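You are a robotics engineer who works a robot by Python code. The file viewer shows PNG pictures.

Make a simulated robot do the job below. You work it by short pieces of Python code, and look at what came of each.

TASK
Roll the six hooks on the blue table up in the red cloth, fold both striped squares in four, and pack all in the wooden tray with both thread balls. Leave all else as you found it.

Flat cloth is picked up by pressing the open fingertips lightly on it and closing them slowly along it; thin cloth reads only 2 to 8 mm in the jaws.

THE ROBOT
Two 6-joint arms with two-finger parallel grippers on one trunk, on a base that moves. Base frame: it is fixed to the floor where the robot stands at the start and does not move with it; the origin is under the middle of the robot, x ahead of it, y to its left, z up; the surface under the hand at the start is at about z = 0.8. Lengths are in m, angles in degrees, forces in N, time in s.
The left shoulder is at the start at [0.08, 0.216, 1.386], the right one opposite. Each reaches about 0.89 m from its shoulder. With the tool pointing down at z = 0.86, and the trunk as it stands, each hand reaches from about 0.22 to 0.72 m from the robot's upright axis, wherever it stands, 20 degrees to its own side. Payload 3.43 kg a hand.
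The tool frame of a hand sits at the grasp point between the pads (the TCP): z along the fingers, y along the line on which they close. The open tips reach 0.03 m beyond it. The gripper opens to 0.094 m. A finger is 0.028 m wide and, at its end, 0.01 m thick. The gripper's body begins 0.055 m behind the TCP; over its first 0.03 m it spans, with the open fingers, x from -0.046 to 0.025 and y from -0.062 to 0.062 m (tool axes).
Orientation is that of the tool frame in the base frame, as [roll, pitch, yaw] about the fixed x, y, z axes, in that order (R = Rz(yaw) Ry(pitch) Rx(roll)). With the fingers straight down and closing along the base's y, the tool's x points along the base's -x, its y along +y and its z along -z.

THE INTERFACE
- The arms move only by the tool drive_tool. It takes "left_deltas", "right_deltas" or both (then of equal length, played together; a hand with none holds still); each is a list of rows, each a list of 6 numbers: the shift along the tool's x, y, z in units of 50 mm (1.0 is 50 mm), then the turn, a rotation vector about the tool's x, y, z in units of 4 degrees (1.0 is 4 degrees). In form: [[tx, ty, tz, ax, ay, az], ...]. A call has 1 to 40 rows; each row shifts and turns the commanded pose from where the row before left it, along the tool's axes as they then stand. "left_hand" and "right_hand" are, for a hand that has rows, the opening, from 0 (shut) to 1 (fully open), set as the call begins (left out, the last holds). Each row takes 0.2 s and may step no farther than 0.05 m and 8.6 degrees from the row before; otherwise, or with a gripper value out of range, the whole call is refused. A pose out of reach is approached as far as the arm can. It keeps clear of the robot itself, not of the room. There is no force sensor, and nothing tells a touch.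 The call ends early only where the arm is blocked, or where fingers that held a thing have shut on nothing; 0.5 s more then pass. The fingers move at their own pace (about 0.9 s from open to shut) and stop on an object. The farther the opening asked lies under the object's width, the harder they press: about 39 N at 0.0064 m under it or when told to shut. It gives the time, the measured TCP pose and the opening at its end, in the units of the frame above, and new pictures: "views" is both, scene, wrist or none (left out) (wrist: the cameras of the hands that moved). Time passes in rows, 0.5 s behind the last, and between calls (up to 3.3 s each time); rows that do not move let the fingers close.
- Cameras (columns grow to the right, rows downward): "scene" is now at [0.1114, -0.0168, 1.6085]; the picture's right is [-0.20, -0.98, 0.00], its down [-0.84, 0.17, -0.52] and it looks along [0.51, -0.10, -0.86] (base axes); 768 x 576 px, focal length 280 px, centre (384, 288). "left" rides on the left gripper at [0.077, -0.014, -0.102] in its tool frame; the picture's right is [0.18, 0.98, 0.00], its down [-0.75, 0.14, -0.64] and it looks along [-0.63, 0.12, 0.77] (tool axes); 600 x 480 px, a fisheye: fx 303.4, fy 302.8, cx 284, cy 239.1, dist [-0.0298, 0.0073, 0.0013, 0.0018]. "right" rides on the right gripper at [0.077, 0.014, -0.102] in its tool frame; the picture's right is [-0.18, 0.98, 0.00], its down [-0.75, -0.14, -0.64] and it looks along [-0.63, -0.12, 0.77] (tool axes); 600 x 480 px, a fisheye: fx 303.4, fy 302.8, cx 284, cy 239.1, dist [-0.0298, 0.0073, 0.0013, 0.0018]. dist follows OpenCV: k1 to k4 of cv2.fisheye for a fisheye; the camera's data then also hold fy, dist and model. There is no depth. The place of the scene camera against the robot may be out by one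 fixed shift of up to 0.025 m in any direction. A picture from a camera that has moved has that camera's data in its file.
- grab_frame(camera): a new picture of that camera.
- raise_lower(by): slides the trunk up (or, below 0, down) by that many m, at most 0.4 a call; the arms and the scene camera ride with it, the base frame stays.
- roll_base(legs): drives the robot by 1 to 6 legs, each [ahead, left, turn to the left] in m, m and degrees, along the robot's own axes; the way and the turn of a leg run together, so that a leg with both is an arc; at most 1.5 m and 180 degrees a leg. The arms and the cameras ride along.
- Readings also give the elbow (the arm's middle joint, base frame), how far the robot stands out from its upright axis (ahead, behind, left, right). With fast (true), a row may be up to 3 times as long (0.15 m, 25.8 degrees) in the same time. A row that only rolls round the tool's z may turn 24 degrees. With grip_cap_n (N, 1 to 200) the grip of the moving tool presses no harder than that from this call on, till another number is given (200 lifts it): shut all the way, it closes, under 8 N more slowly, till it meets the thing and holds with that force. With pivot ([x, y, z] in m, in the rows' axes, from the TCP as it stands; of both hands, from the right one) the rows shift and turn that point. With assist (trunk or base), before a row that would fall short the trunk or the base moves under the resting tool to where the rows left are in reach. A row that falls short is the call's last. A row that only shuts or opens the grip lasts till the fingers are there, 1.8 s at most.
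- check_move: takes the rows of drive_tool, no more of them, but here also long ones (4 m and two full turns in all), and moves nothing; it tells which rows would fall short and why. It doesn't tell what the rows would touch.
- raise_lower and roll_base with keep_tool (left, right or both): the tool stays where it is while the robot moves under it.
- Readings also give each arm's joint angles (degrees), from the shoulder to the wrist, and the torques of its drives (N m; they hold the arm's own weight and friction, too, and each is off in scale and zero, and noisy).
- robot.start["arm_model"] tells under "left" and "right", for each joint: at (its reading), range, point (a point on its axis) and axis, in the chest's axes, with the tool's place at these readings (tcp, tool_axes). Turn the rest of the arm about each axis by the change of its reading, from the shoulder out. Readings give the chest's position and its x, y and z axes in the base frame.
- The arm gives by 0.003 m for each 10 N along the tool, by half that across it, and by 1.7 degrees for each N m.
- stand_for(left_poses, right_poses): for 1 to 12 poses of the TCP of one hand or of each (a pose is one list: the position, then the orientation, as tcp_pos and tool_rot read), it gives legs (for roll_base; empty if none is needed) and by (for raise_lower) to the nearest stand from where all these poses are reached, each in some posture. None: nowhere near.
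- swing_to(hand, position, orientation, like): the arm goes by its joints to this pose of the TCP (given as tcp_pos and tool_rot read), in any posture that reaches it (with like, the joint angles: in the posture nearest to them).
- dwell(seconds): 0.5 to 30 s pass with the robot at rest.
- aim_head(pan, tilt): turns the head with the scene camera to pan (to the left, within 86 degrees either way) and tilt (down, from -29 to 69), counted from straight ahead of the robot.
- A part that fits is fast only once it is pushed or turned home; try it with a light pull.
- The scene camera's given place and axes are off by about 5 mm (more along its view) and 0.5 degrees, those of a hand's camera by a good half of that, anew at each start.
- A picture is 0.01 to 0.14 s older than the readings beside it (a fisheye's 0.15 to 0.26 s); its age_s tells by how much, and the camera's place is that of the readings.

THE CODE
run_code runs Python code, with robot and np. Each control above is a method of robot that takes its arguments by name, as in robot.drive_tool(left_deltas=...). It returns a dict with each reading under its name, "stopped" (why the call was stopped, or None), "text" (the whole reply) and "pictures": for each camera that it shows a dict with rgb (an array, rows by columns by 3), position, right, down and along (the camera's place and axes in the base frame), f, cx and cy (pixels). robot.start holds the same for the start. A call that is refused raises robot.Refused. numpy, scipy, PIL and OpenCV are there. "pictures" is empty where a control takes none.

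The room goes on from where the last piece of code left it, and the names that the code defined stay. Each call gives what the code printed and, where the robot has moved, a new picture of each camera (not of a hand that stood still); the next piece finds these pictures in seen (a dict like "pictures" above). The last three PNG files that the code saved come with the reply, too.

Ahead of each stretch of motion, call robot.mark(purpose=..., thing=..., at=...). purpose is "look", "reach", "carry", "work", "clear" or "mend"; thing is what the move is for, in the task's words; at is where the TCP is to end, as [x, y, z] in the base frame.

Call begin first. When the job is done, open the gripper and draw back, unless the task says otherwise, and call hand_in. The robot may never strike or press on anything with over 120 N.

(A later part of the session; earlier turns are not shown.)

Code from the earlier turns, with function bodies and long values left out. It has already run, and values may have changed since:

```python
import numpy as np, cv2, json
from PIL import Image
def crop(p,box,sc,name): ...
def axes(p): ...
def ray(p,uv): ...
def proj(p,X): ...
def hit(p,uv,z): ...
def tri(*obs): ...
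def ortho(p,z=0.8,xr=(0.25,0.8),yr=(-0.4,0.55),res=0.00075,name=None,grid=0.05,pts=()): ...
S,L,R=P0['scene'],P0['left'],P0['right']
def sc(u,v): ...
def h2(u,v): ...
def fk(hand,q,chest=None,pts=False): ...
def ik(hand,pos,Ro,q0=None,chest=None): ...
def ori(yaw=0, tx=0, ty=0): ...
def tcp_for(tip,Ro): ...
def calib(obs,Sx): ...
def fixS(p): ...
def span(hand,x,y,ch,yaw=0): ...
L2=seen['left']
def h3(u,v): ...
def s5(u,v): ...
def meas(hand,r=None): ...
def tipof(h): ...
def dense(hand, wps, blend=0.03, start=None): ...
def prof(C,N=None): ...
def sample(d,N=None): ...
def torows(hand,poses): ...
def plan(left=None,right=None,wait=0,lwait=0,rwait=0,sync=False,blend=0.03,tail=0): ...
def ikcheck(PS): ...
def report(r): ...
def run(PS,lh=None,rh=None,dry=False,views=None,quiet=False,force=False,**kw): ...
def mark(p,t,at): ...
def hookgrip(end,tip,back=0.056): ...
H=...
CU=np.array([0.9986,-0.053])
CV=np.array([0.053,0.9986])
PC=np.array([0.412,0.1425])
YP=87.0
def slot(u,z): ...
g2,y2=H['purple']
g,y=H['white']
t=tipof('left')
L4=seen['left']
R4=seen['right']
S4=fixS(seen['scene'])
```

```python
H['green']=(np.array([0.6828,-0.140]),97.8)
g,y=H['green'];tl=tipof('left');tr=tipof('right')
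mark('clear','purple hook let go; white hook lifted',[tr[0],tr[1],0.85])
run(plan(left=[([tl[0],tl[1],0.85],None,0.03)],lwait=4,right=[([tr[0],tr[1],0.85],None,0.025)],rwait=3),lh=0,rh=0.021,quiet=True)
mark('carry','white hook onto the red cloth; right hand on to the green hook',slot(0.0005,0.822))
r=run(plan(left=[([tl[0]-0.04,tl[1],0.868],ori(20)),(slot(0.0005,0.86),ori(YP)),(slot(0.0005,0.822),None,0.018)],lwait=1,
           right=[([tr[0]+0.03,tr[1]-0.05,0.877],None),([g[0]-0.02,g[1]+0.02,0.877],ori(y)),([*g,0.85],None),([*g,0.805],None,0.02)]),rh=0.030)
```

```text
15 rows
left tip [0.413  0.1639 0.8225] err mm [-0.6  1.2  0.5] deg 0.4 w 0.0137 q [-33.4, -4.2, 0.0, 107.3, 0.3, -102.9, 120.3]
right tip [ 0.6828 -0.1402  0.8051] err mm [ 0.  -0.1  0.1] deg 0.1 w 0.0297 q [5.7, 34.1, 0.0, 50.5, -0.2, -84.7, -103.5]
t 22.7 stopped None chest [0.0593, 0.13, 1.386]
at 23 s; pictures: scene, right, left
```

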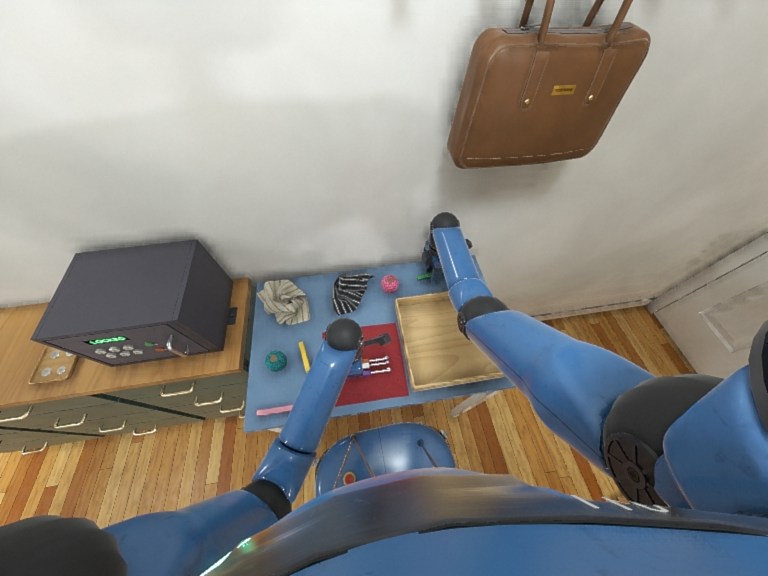

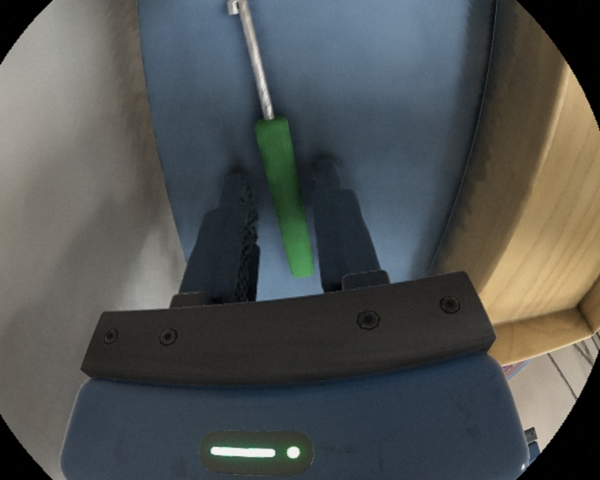

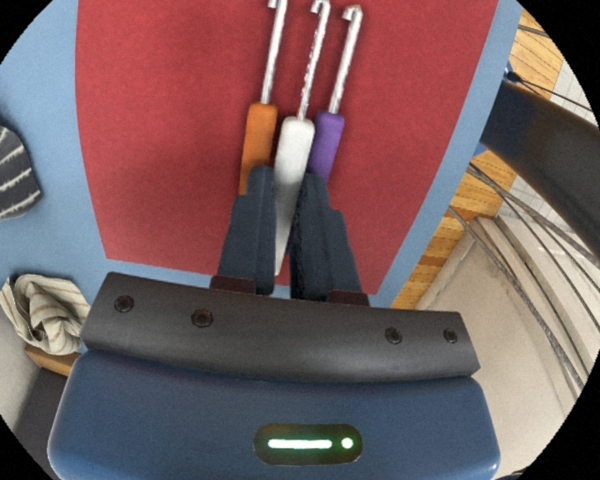

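```python
g,y=H['pink'];tl=tipof('left');tr=tipof('right')
mark('carry','green hook onto the red cloth; left hand on to the pink hook',slot(-0.015,0.826))
r=run(plan(left=[([tl[0],tl[1],0.862],None,0.03),([g[0]+0.005,g[1]-0.03,0.865],ori(y)),([*g,0.845],None),([*g,0.805],None,0.02)],lwait=4,
           right=[([tr[0],tr[1],0.877],None,0.03),([0.60,-0.06,0.88],ori(92)),(slot(-0.015,0.876),ori(YP)),(slot(-0.015,0.826),None,0.018)],rwait=4),lh=0.030,rh=0)
```

```text
20 rows
left tip [0.3452 0.3812 0.8053] err mm [0.2 0.8 0.3] deg 0.4 w 0.0297 q [9.8, -23.6, 0.0, 120.5, 0.0, -96.8, 77.5]
right tip [0.3977 0.164  0.8247] err mm [-0.4  0.3 -1.3] deg 0.2 w 0.0137 q [-44.1, 0.8, 0.0, 102.3, -0.2, -103.1, -43.1]
t 27.6 stopped None chest [0.0592, 0.1303, 1.386]
at 28 s; pictures: scene, right, left
```

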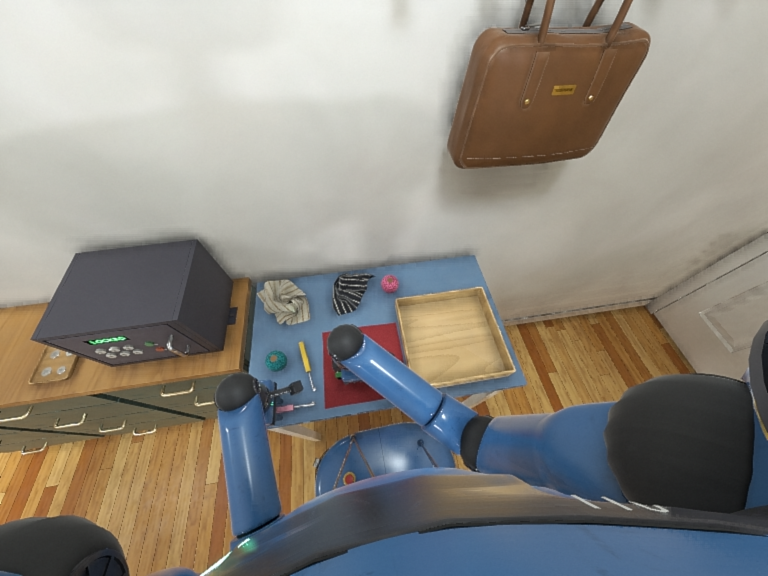

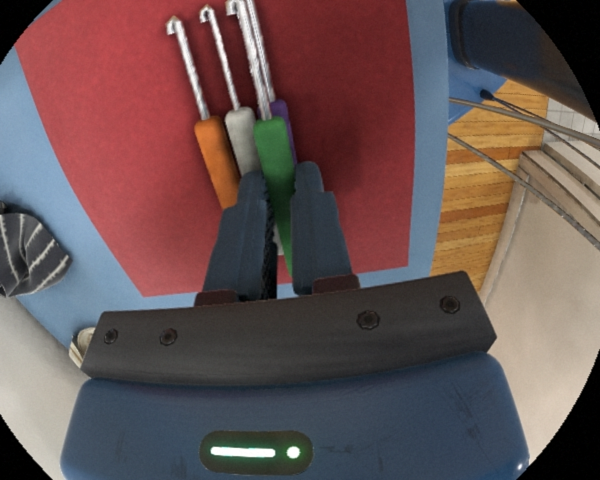

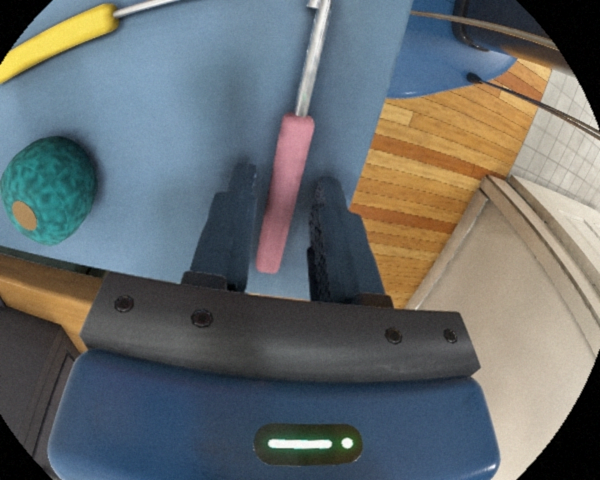

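```python
tl=tipof('left');tr=tipof('right')
mark('carry','pink hook onto the red cloth',slot(0.015,0.823))
r=run(plan(left=[([tl[0],tl[1],0.862],None,0.03),([0.385,0.26,0.866],ori(YP)),(slot(0.015,0.862),None),(slot(0.015,0.823),None,0.018)],lwait=5,
           right=[([tr[0],tr[1],0.876],None,0.03),([0.35,-0.05,0.877],ori(YP))],rwait=4),lh=0,rh=0.024)
```

```text
16 rows
left tip [0.4276 0.163  0.8233] err mm [-0.4  0.8  0.3] deg 0.2 w 0.0137 q [-32.3, -2.1, 0.0, 105.2, 0.1, -103.1, 119.1]
right tip [ 0.3495 -0.0497  0.8763] err mm [-0.5  0.4 -0.7] deg 0.2 w 0.0238 q [-9.9, -21.3, 0.0, 131.8, -0.2, -110.4, -77.3]
t 31.6 stopped None chest [0.0594, 0.13, 1.386]
at 32 s; pictures: scene, right, left
```

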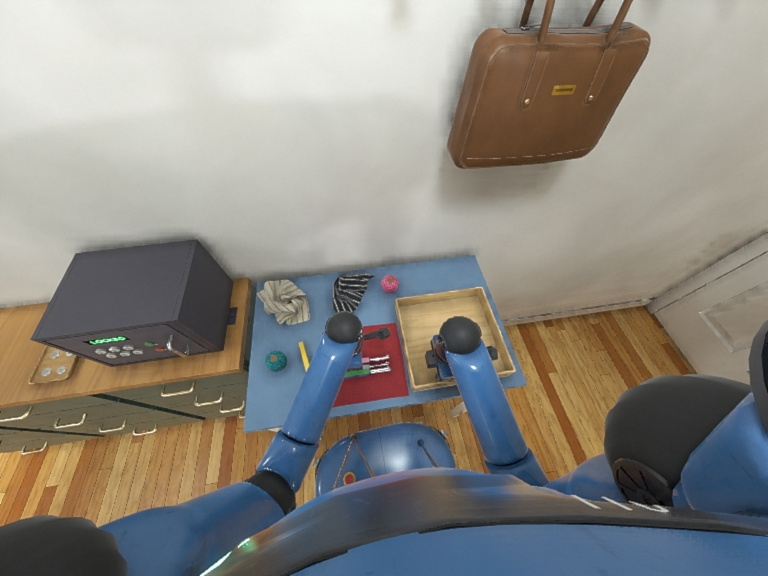

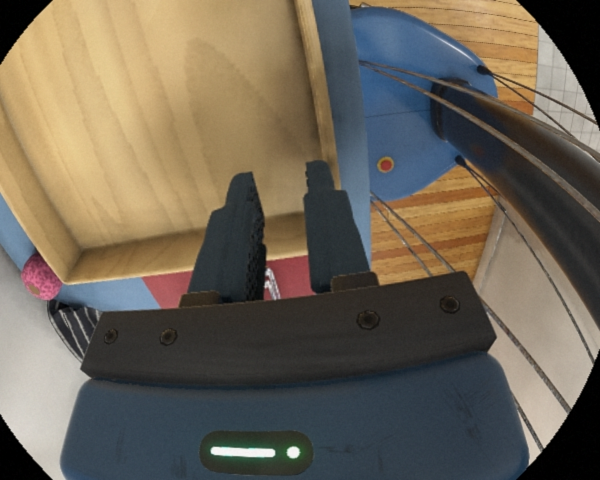

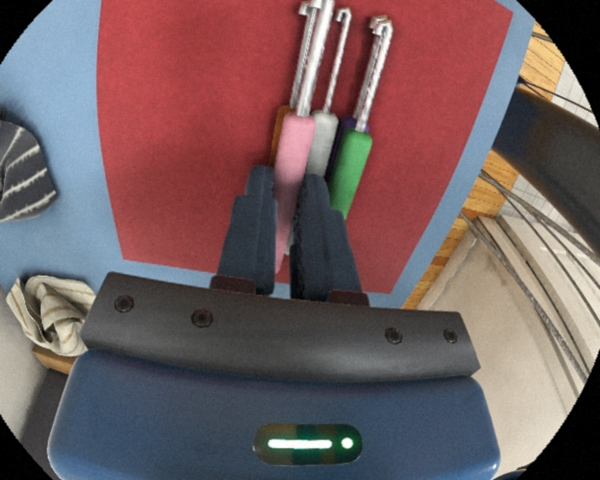

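```python
L5=seen['left']
def uv_(X): return np.round([(X[:2]-PC)@CU,(X[:2]-PC)@CV,X[2]],4)
for z in(0.822,0.825):
  for n,uv in [('pink neck',(301,116)),('pink shaft',(327,0)),('green neck',(360,133)),('green tip',(387,22))]:
    print(n,uv_(hit(L5,uv,z)))
crop(L5,(230,0,430,240),4,'a.png')
ortho(L5,z=0.824,name='b.png',xr=(0.36,0.47),yr=(0.05,0.2),res=0.0002,grid=0.01)
```

```text
pink neck [ 0.0143 -0.0182  0.822 ]
pink shaft [ 0.0144 -0.0733  0.822 ]
green neck [-0.0145 -0.0161  0.822 ]
green tip [-0.0124 -0.0711  0.822 ]
pink neck [ 0.0146 -0.019   0.825 ]
pink shaft [ 0.0147 -0.0729  0.825 ]
green neck [-0.0135 -0.017   0.825 ]
green tip [-0.0115 -0.0708  0.825 ]
at 32 s; pictures: a.png, b.png
```

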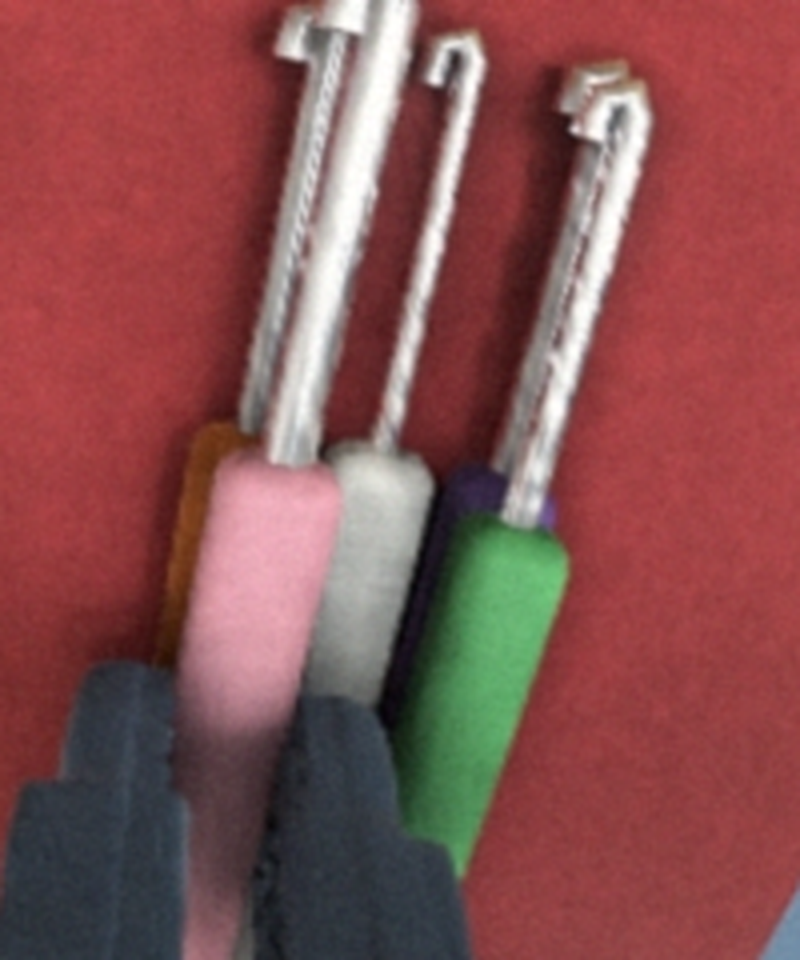

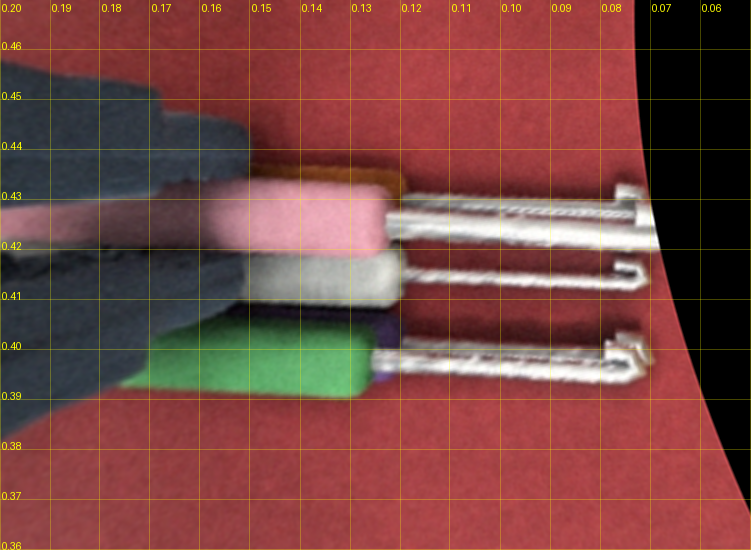

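```python
mark('carry','pink hook onto the red cloth',slot(0.0165,0.822))
run(plan(left=[(slot(0.0165,0.822),None)]),quiet=True)
tl=tipof('left')
g,y=H['yellow'];g=g+[0,0.0003]
mark('clear','pink hook',[tl[0],tl[1],0.85])
run(plan(left=[([tl[0],tl[1],0.852],None,0.025)],wait=3),lh=0.0195,quiet=True)
mark('reach','yellow hook',[*g,0.805])
r=run(plan(left=[([g[0]-0.01,g[1]-0.03,0.865],ori(y+15)),([*g,0.845],ori(y)),([*g,0.805],None,0.02)]),lh=0.030,views='wrist')
Image.fromarray(r['pictures']['left']['rgb']).save('a.png')
mark('carry','yellow hook onto the red cloth',slot(0.001,0.836))
r=run(plan(left=[([*g,0.862],None,0.03),(slot(0.001,0.866),ori(YP)),(slot(0.001,0.836),None,0.018)],wait=4),lh=0)
```

```text
13 rows
left tip [0.4696 0.3035 0.8055] err mm [0.5 0.3 0.5] deg 0.1 w 0.0297 q [-7.3, -3.6, 0.0, 103.6, -0.1, -100.1, 19.2]
right tip [ 0.3496 -0.0496  0.8763] err mm [-0.4  0.5 -0.7] deg 0.2 w 0.0238 q [-9.9, -21.3, 0.0, 131.8, -0.2, -110.4, -77.3]
t 37.4 stopped None chest [0.0595, 0.1301, 1.386]
18 rows
left tip [0.4143 0.1628 0.837 ] err mm [0.3 0.1 1. ] deg 0.4 w 0.0137 q [-33.4, -3.5, 0.0, 109.2, 0.4, -105.7, 120.6]
right tip [ 0.3495 -0.0496  0.8764] err mm [-0.5  0.5 -0.6] deg 0.2 w 0.0238 q [-9.9, -21.3, 0.0, 131.8, -0.2, -110.4, -77.3]
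t 41.8 stopped None chest [0.0594, 0.1301, 1.386]
at 42 s; pictures: scene, left, a.png
```

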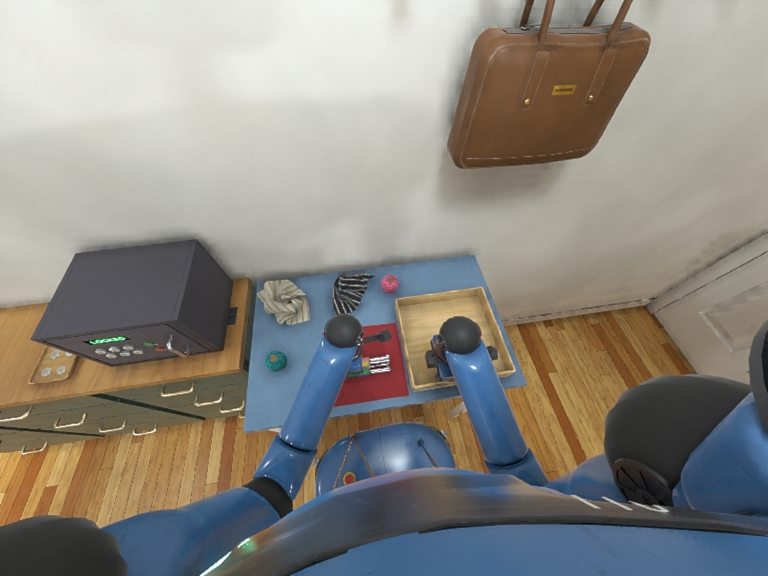

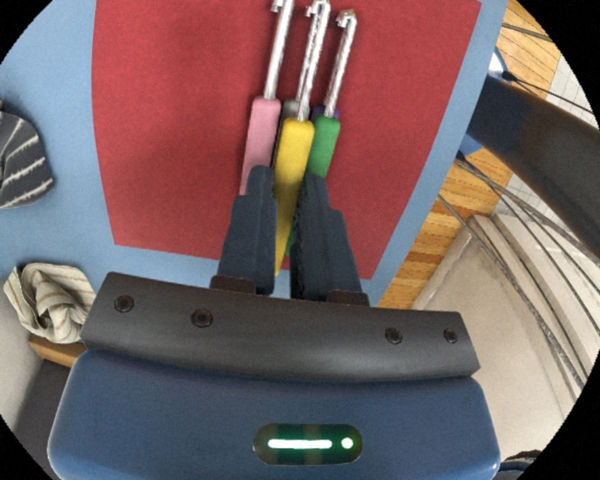

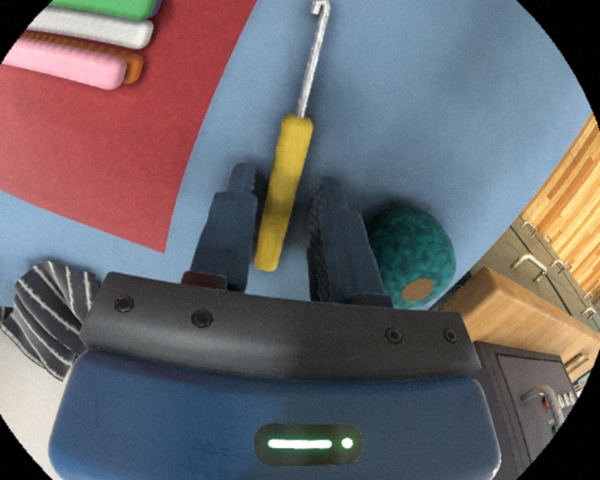

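```python
L6=seen['left']
p,Rm=meas('left')
camT=Rm.T@(L6['position']-p); camA=axes(L6)@Rm
def mkcam(base,p,Rm,rgb):
    c=dict(base);c['position']=p+Rm@camT;A=camA@Rm.T;c['right'],c['down'],c['along']=A;c['rgb']=rgb;return c
Ro=ori(H['yellow'][1]);LY=mkcam(L6,tcp_for([0.4696,0.3035,0.8055],Ro),Ro,np.array(Image.open('a.png')))
crop(LY,(0,0,270,270),4,'a.png');crop(L6,(230,0,430,240),4,'b.png')
print('cloth corner',tri((LY,(166,253)),(L6,(114,243.5)),(L2,(146.5,99.5)),(L,h2(585,362))))
print('green neck',uv_(tri((L5,(360,132)),(L6,(328.5,116)))[0]))
for z in(0.816,0.820,0.824):
  print(z,[(n,uv_(hit(L6,uv,z))) for n,uv in [('pink',(269,98)),('green',(328.5,116))]])
print('yellow',uv_(hit(L6,(302,120),0.838)))
```

```text
cloth corner (array([0.5455, 0.2494, 0.7998]), [0.0014902103242466244, 0.0007581140929595715, 0.0021237526459501467, 0.0012373957441083967])
green neck [-0.0124 -0.0191  0.8284]
0.816 [('pink', array([ 0.0167, -0.0202,  0.816 ])), ('green', array([-0.0151, -0.0165,  0.816 ]))]
0.82 [('pink', array([ 0.0166, -0.0211,  0.82  ])), ('green', array([-0.0143, -0.0175,  0.82  ]))]
0.824 [('pink', array([ 0.0166, -0.022 ,  0.824 ])), ('green', array([-0.0135, -0.0186,  0.824 ]))]
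yellow [ 0.0005 -0.0177  0.838 ]
at 42 s; pictures: a.png, b.png
```

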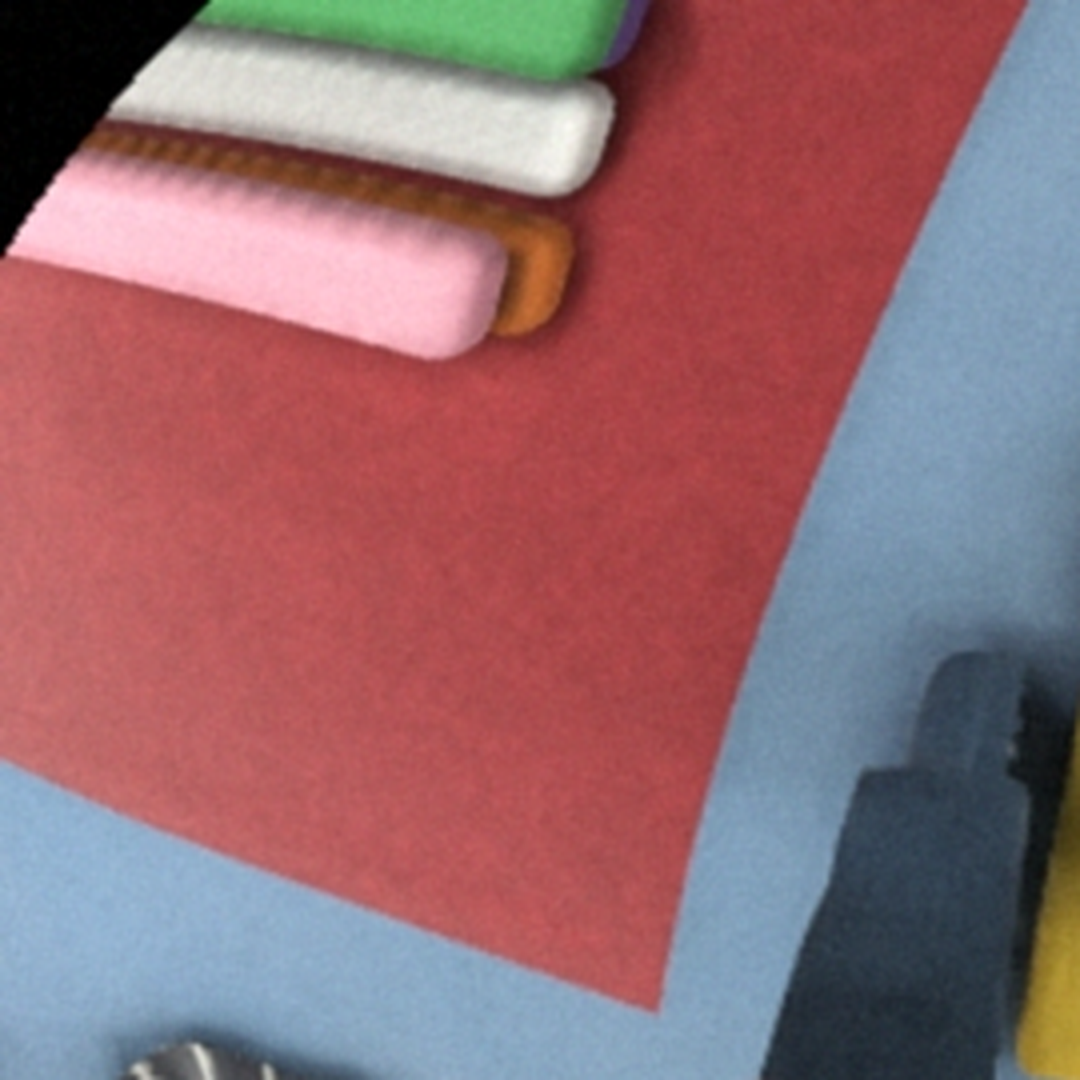

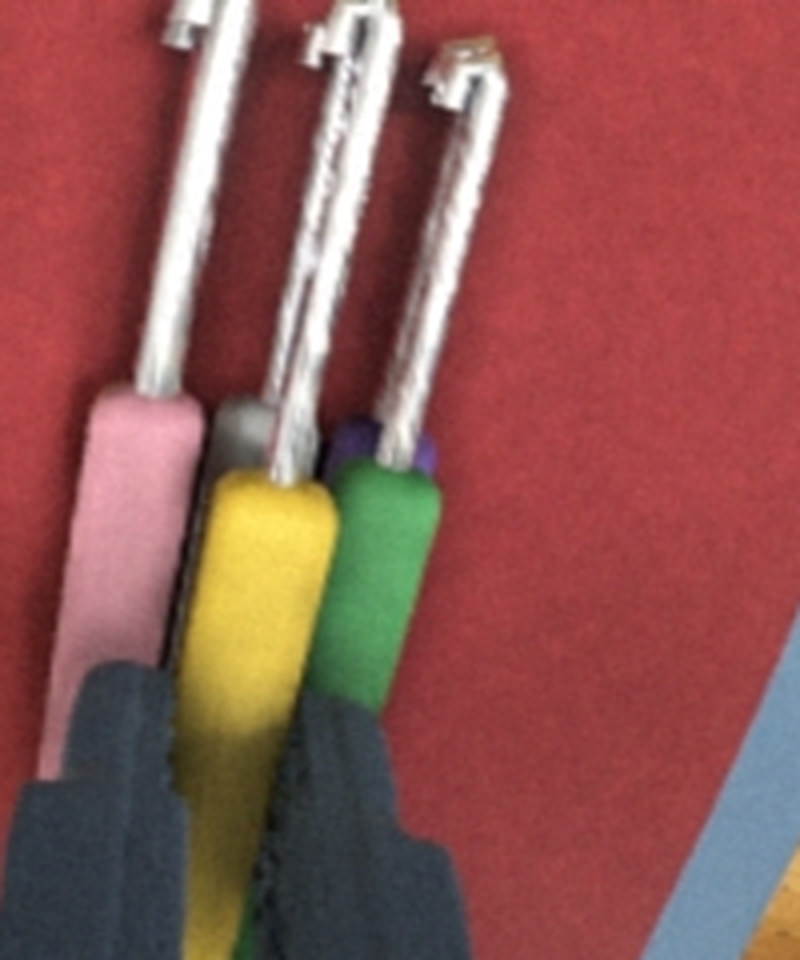

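```python
LOG=[]
cs=[hit(L6,uv,0.802) for uv in[(371,278),(481,2),(114,243.5)]]
print([uv_(c) for c in cs])
def P(u,v,z): return np.array([*(PC+CU*u+CV*v),z])
mark('carry','yellow hook onto the red cloth',slot(0.0015,0.832))
run(plan(left=[(slot(0.0015,0.832),None)]),quiet=True)
UE=-0.094
tl=tipof('left');tr=tipof('right')
PS=plan(left=[([tl[0],tl[1],0.86],None,0.03),(P(UE+0.02,0.085,0.85),ori(YP)),(P(UE+0.02,0.085,0.810),None,0.02)],lwait=4,
        right=[(P(UE+0.02,-0.085,0.877),ori(YP)),(P(UE+0.02,-0.085,0.810),None,0.02)],rwait=7)
run(PS,dry=True)
```

```text
[array([-0.0896,  0.1091,  0.802 ]), array([-0.0885, -0.1143,  0.802 ]), array([0.126 , 0.1106, 0.802 ])]
14 rows every row is in reach
at 42 s; pictures: scene, left
```

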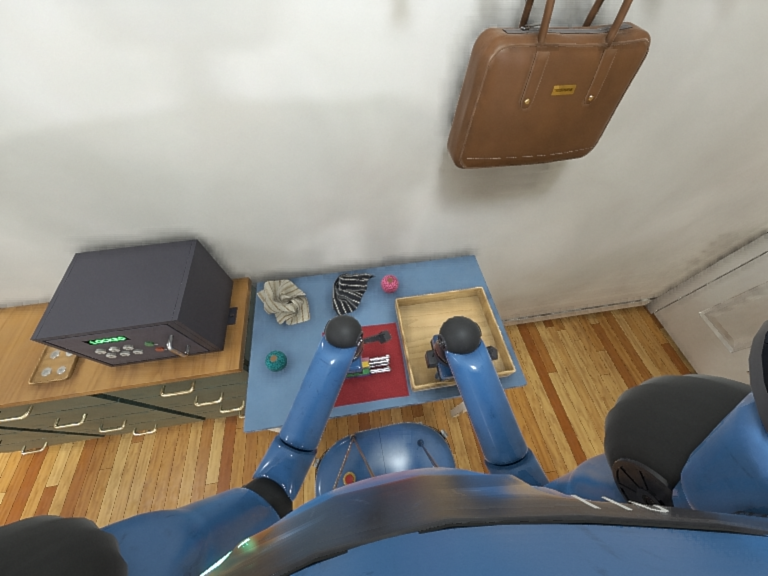

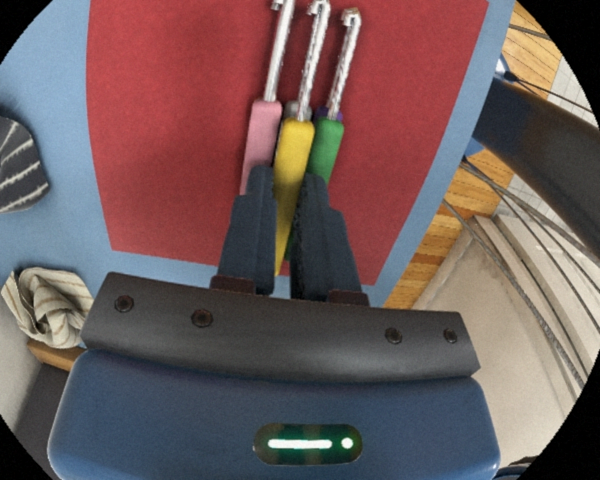

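```python
Sx=fixS(seen['scene'])
crop(Sx,(310,300,510,400),6,'a.png')
p,Rm=meas('left');print(p)
for z in(0.96,0.98):
    print([Rm.T@(hit(Sx,uv,z)-p) for uv in[(390,331),(391,338),(378,336)]])
p,Rm=meas('right')
for z in(0.98,1.01):
    print([Rm.T@(hit(Sx,uv,z)-p) for uv in[(427,357),(433,340),(438,375),(497,353)]])
```

```text
[0.4147 0.1639 0.8623]
[array([ 0.1028, -0.0314, -0.0973]), array([ 0.1022, -0.013 , -0.0972]), array([ 0.0715, -0.0229, -0.0974])]
[array([ 0.1012, -0.0233, -0.1173]), array([ 0.1007, -0.0054, -0.1172]), array([ 0.0708, -0.015 , -0.1174])]
[array([-0.0423, -0.0024, -0.0738]), array([-0.0188, -0.0401, -0.0737]), array([-0.0276,  0.041 , -0.0739]), array([ 0.1196,  0.0132, -0.0733])]
[array([-0.0482,  0.0061, -0.1039]), array([-0.0259, -0.0299, -0.1037]), array([-0.0342,  0.0473, -0.1039]), array([ 0.1059,  0.0209, -0.1034])]
at 42 s; pictures: a.png
```

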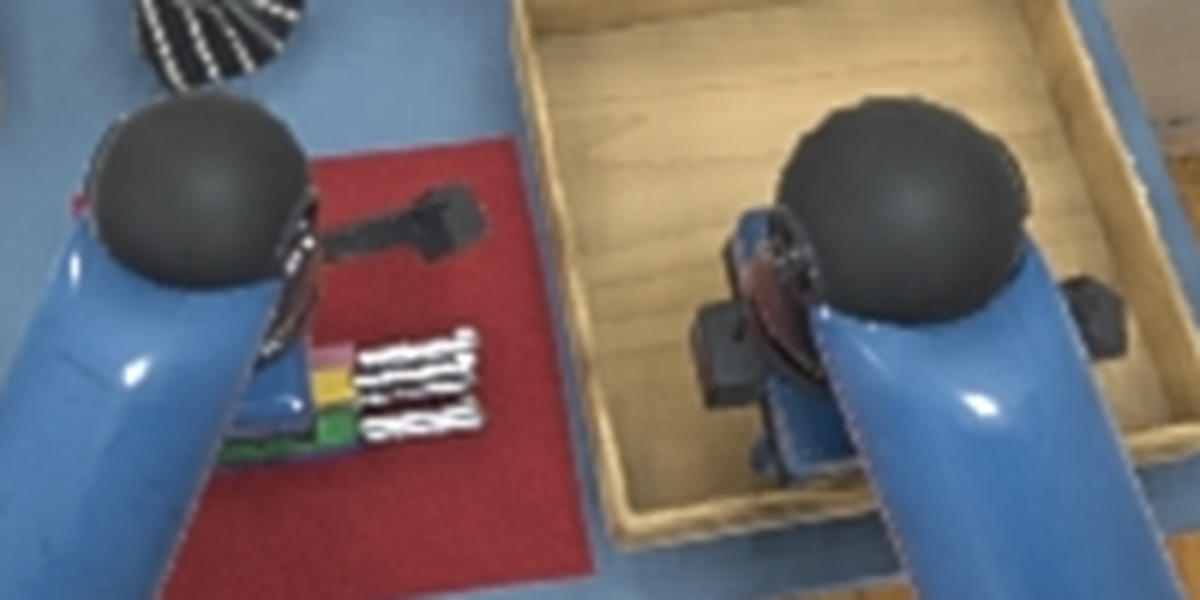

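```python
UE=-0.091;VL=0.085;VR=-0.087
tl=tipof('left')
mark('reach','near edge of the red cloth',P(UE+0.02,VL,0.808))
r=run(plan(left=[([tl[0],tl[1],0.86],None,0.03),(P(UE+0.02,VL,0.85),ori(YP)),(P(UE+0.02,VL,0.808),None,0.02)],lwait=4,
        right=[(P(UE+0.02,VR,0.877),ori(YP)),(P(UE+0.02,VR,0.808),None,0.02)],rwait=7),lh=0.024)
print(r['left_joint torques'],r['right_joint torques'])
```

```text
14 rows
left tip [0.3452 0.232  0.8087] err mm [-0.2  1.   0.7] deg 0.4 w 0.0238 q [-28.6, -19.1, 0.0, 118.0, 0.4, -99.0, 115.7]
right tip [0.3365 0.0598 0.8074] err mm [ 0.   0.5 -0.6] deg 0.2 w 0.0238 q [-36.6, -17.6, 0.0, 116.6, -0.2, -99.1, -50.6]
t 45.8 stopped None chest [0.0593, 0.1302, 1.386]
[-0.15, 3.52, 0.37, 10.26, 0.0, 0.08, 0.02] [-0.4, 0.11, 1.24, 3.95, 0.02, 0.08, -0.01]
at 46 s; pictures: scene, right, left
```

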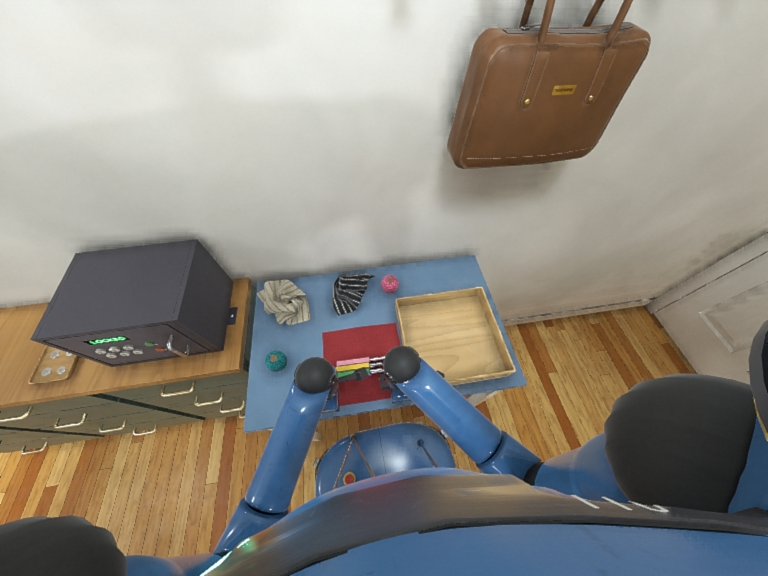

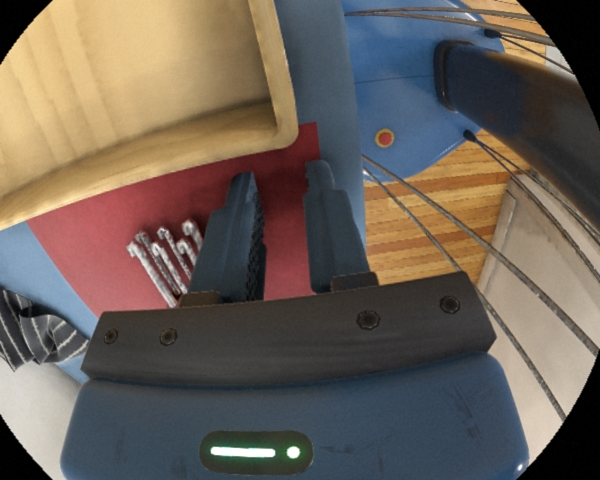

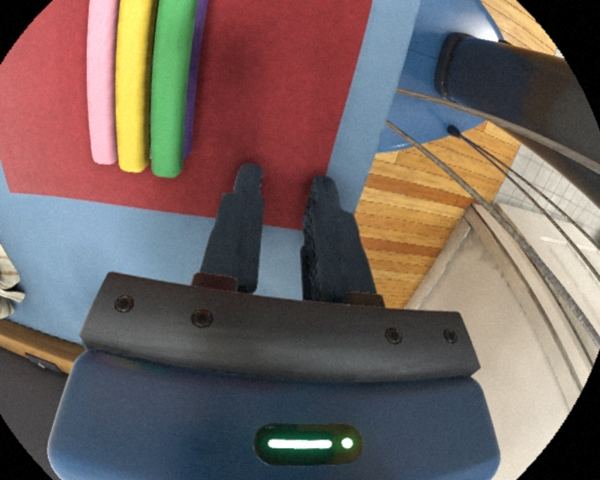

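```python
LOG.append(dict(seen))
for n,p,uvs in[('L',seen['left'],[(326,177),(372,0),(10,193)]),('R',seen['right'],[(316,122),(319,158)])]:
    print(n,[uv_(hit(p,uv,0.800)) for uv in uvs])
def tq(r): print('torques',r['left_joint torques'],r['right_joint torques'])
mark('work','red cloth: pinch the near edge',P(UE+0.021,VL,0.799))
r=run(plan(left=[(P(UE+0.021,VL,0.7995),None,0.006)],right=[(P(UE+0.021,VR,0.8005),None,0.006)]));tq(r)
```

```text
L [array([-0.0923,  0.0787,  0.8   ]), array([-0.0911, -0.0159,  0.8   ]), array([0.1305, 0.1175, 0.8   ])]
R [array([-0.0925, -0.1176,  0.8   ]), array([-0.0914, -0.0981,  0.8   ])]
3 rows
left tip [0.3463 0.2315 0.8012] err mm [-0.2  0.6  1.7] deg 0.4 w 0.0238 q [-28.5, -18.9, 0.0, 116.4, 0.3, -97.6, 115.6]
right tip [0.3375 0.0594 0.8014] err mm [0.  0.2 0.9] deg 0.3 w 0.0238 q [-36.3, -17.5, 0.0, 115.4, -0.2, -98.0, -50.8]
t 46.7 stopped None chest [0.0589, 0.13, 1.3862]
torques [-0.25, 2.47, 0.38, 10.21, -0.04, -0.04, 0.03] [-0.27, -0.24, 1.16, 3.1, 0.18, 0.21, 0.0]
at 47 s; pictures: scene, right, left
```

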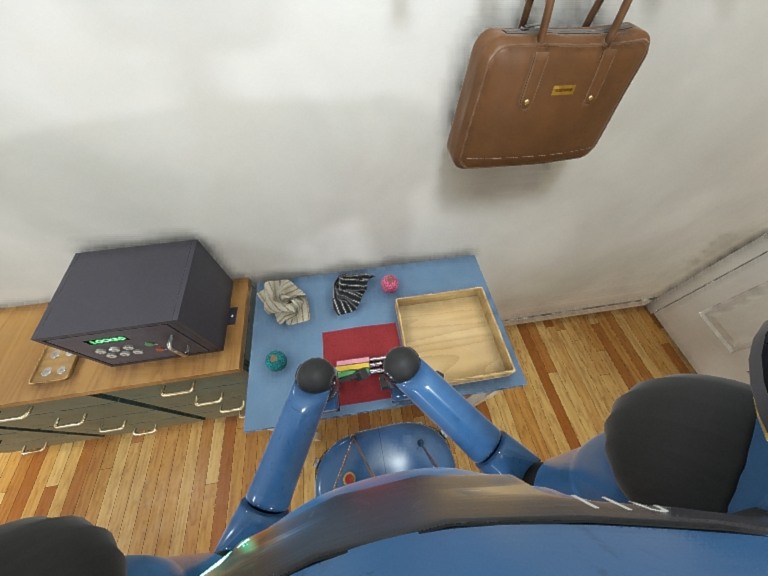

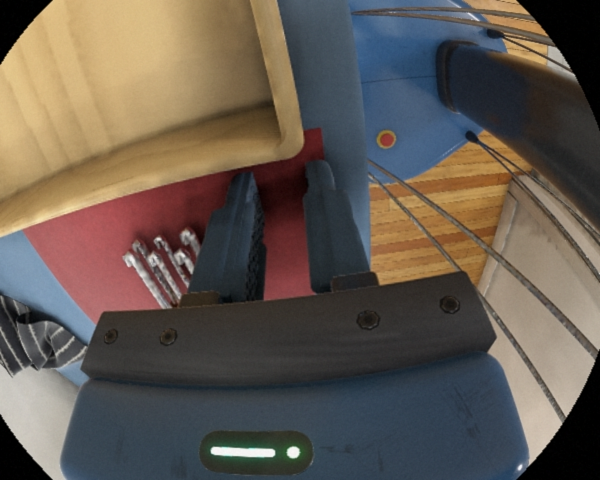

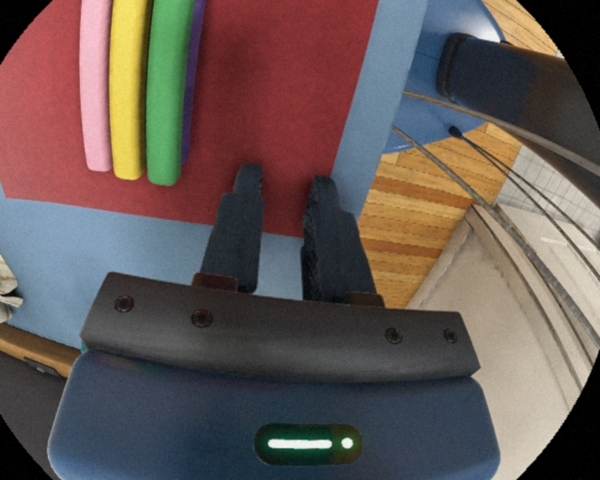

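```python
r=run(plan(left=[(P(UE+0.022,VL,0.7987),None,0.01),(P(UE+0.028,VL,0.7987),None,0.002)],right=[(P(UE+0.022,VR,0.7997),None,0.01),(P(UE+0.028,VR,0.7997),None,0.002)],tail=2),lh=0,rh=0,grip_cap_n=15);tq(r)
```

```text
6 rows
left tip [0.354  0.2311 0.8011] err mm [0.5 0.5 2.4] deg 0.3 w 0.002 q [-27.8, -17.8, 0.0, 115.6, 0.3, -97.9, 114.6]
right tip [0.3453 0.0597 0.8014] err mm [0.8 0.6 1.7] deg 0.1 w 0.002 q [-35.0, -16.5, 0.0, 114.6, 0.1, -98.1, -51.9]
t 48.7 stopped None chest [0.0586, 0.1299, 1.386]
torques [-0.04, 2.29, 0.36, 9.4, -0.1, 0.04, 0.04] [-1.33, -0.67, 0.78, 3.38, 0.04, 0.17, -0.04]
at 49 s; pictures: scene, right, left
```

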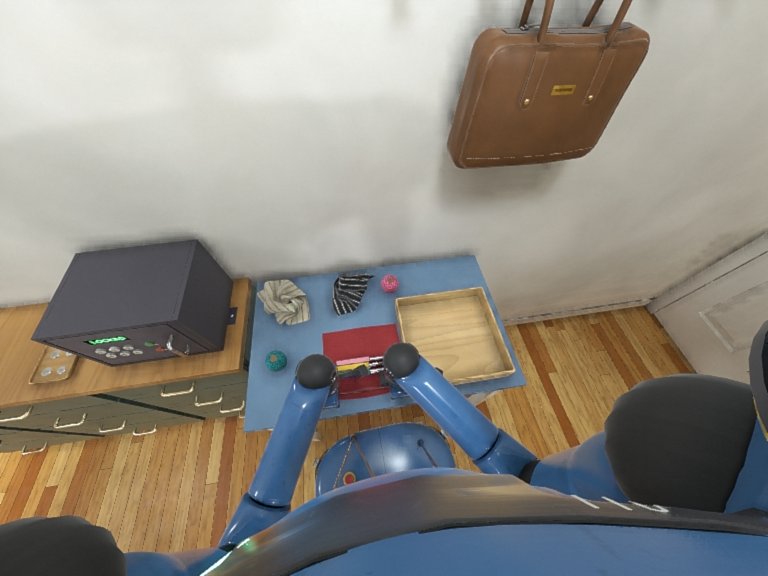

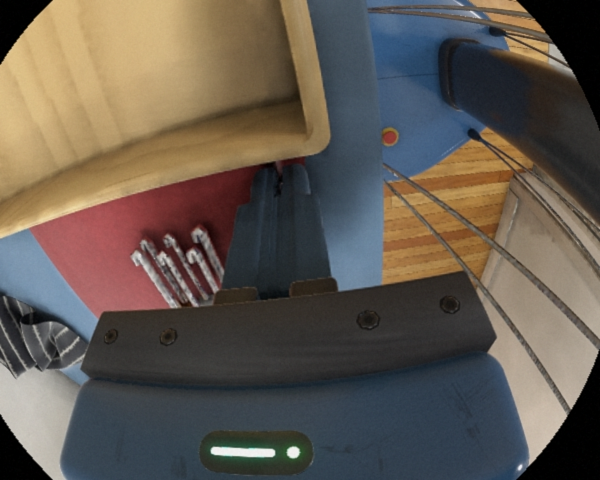

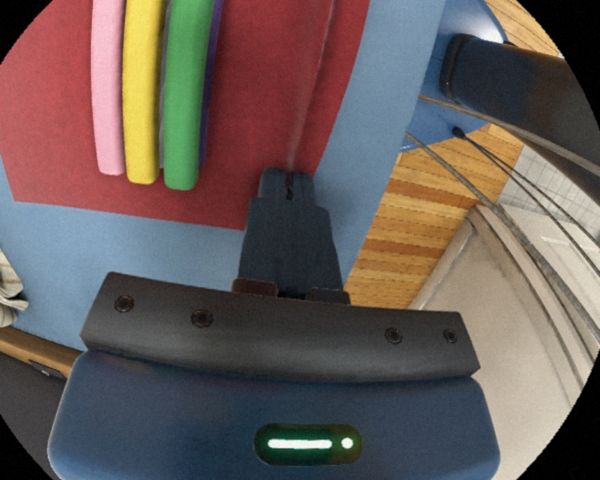

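```python
LOG.append(dict(seen));Lx=seen['left']
print('purple near side',uv_(hit(Lx,(213,90),0.808)),'green near',uv_(hit(Lx,(203,120),0.822)),'pink far',uv_(hit(Lx,(91,100),0.822)),'ends',uv_(hit(Lx,(181,190),0.82)),'far corner',uv_(hit(Lx,(15,202),0.801)))
for h,v in(('left',VL),('right',VR)):
    for u,z in((-0.013,0.833),(0.02,0.833),(0.115,0.801)):
        ok=[]
        for tx in range(-60,61,5):
            Ro=ori(YP,tx);q,e=ik(h,tcp_for(P(u,v,z),Ro),Ro)
            if e<.5:ok.append(tx)
        print(h,u,min(ok),max(ok))
```

```text
purple near side [-0.0238  0.0376  0.808 ] green near [-0.0237  0.0469  0.822 ] pink far [0.0273 0.0402 0.822 ] ends [-0.0147  0.0816  0.82  ] far corner [0.126  0.1173 0.801 ]
left -0.013 -55 10
left 0.02 -60 10
left 0.115 -60 35
right -0.013 -60 10
right 0.02 -60 10
right 0.115 -60 40
at 49 s; pictures: none, as the robot has not moved
```

```python
u0=-0.0255
arc=[(-0.061,0.812,0),(-0.053,0.826,0),(-0.040,0.835,3),(-0.025,0.837,7),(-0.011,0.834,10)]
mark('work','red cloth: roll the near edge over the hooks',P(-0.011,VL,0.834))
r=run(plan(left=[(P(u,VL,z),ori(YP,t),0.01) for u,z,t in arc],right=[(P(u,VR,z),ori(YP,t),0.01) for u,z,t in arc],sync=True))
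```

```text
9 rows
left tip [0.406  0.2287 0.8348] err mm [0.5 0.8 0.9] deg 0.2 w 0.0017 q [-20.8, -4.0, 0.0, 108.6, 4.0, -113.8, 108.9]
right tip [0.3969 0.0568 0.833 ] err mm [ 0.4  0.8 -0.9] deg 0.3 w 0.0017 q [-25.8, -3.7, 0.0, 108.0, 4.4, -113.3, -59.8]
t 51.0 stopped None chest [0.0595, 0.13, 1.386]
at 51 s; pictures: scene, right, left
```

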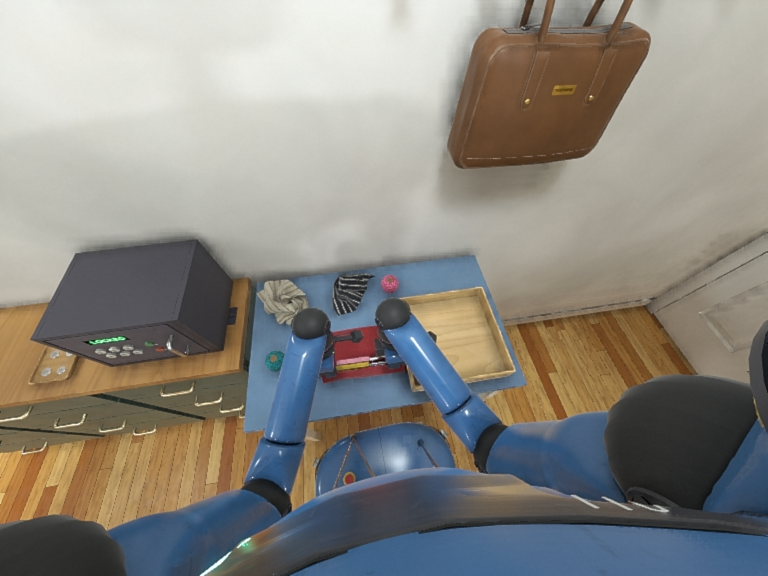

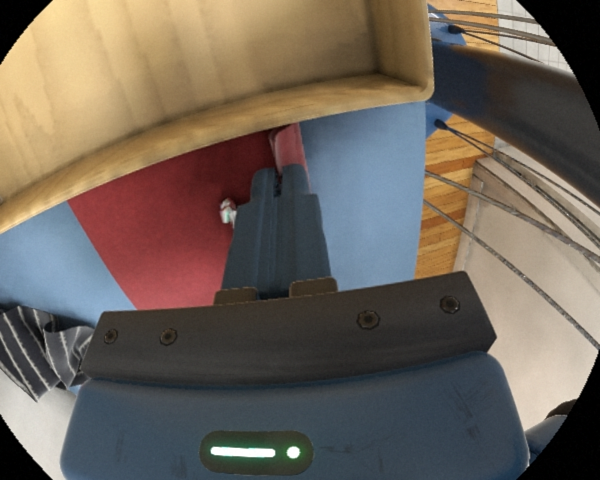

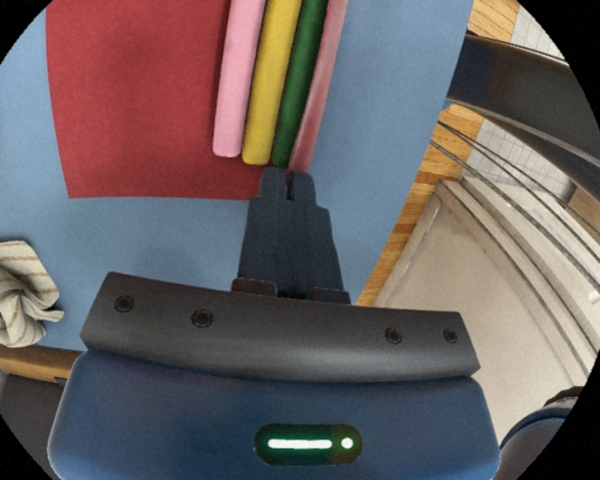

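```python
LOG.append(dict(seen));Lx=seen['left']
crop(Lx,(180,0,400,240),4,'a.png');crop(seen['right'],(180,100,380,260),5,'b.png');crop(seen['scene'],(300,310,430,410),8,'c.png')
print([uv_(hit(Lx,uv,0.822)) for uv in[(228,155),(257,163),(281,165)]],uv_(hit(Lx,(69,198),0.801)))
```

```text
[array([0.0185, 0.0745, 0.822 ]), array([0.003, 0.078, 0.822]), array([-0.0098,  0.0781,  0.822 ])] [0.1252 0.1162 0.801 ]
at 51 s; pictures: a.png, b.png, c.png
```

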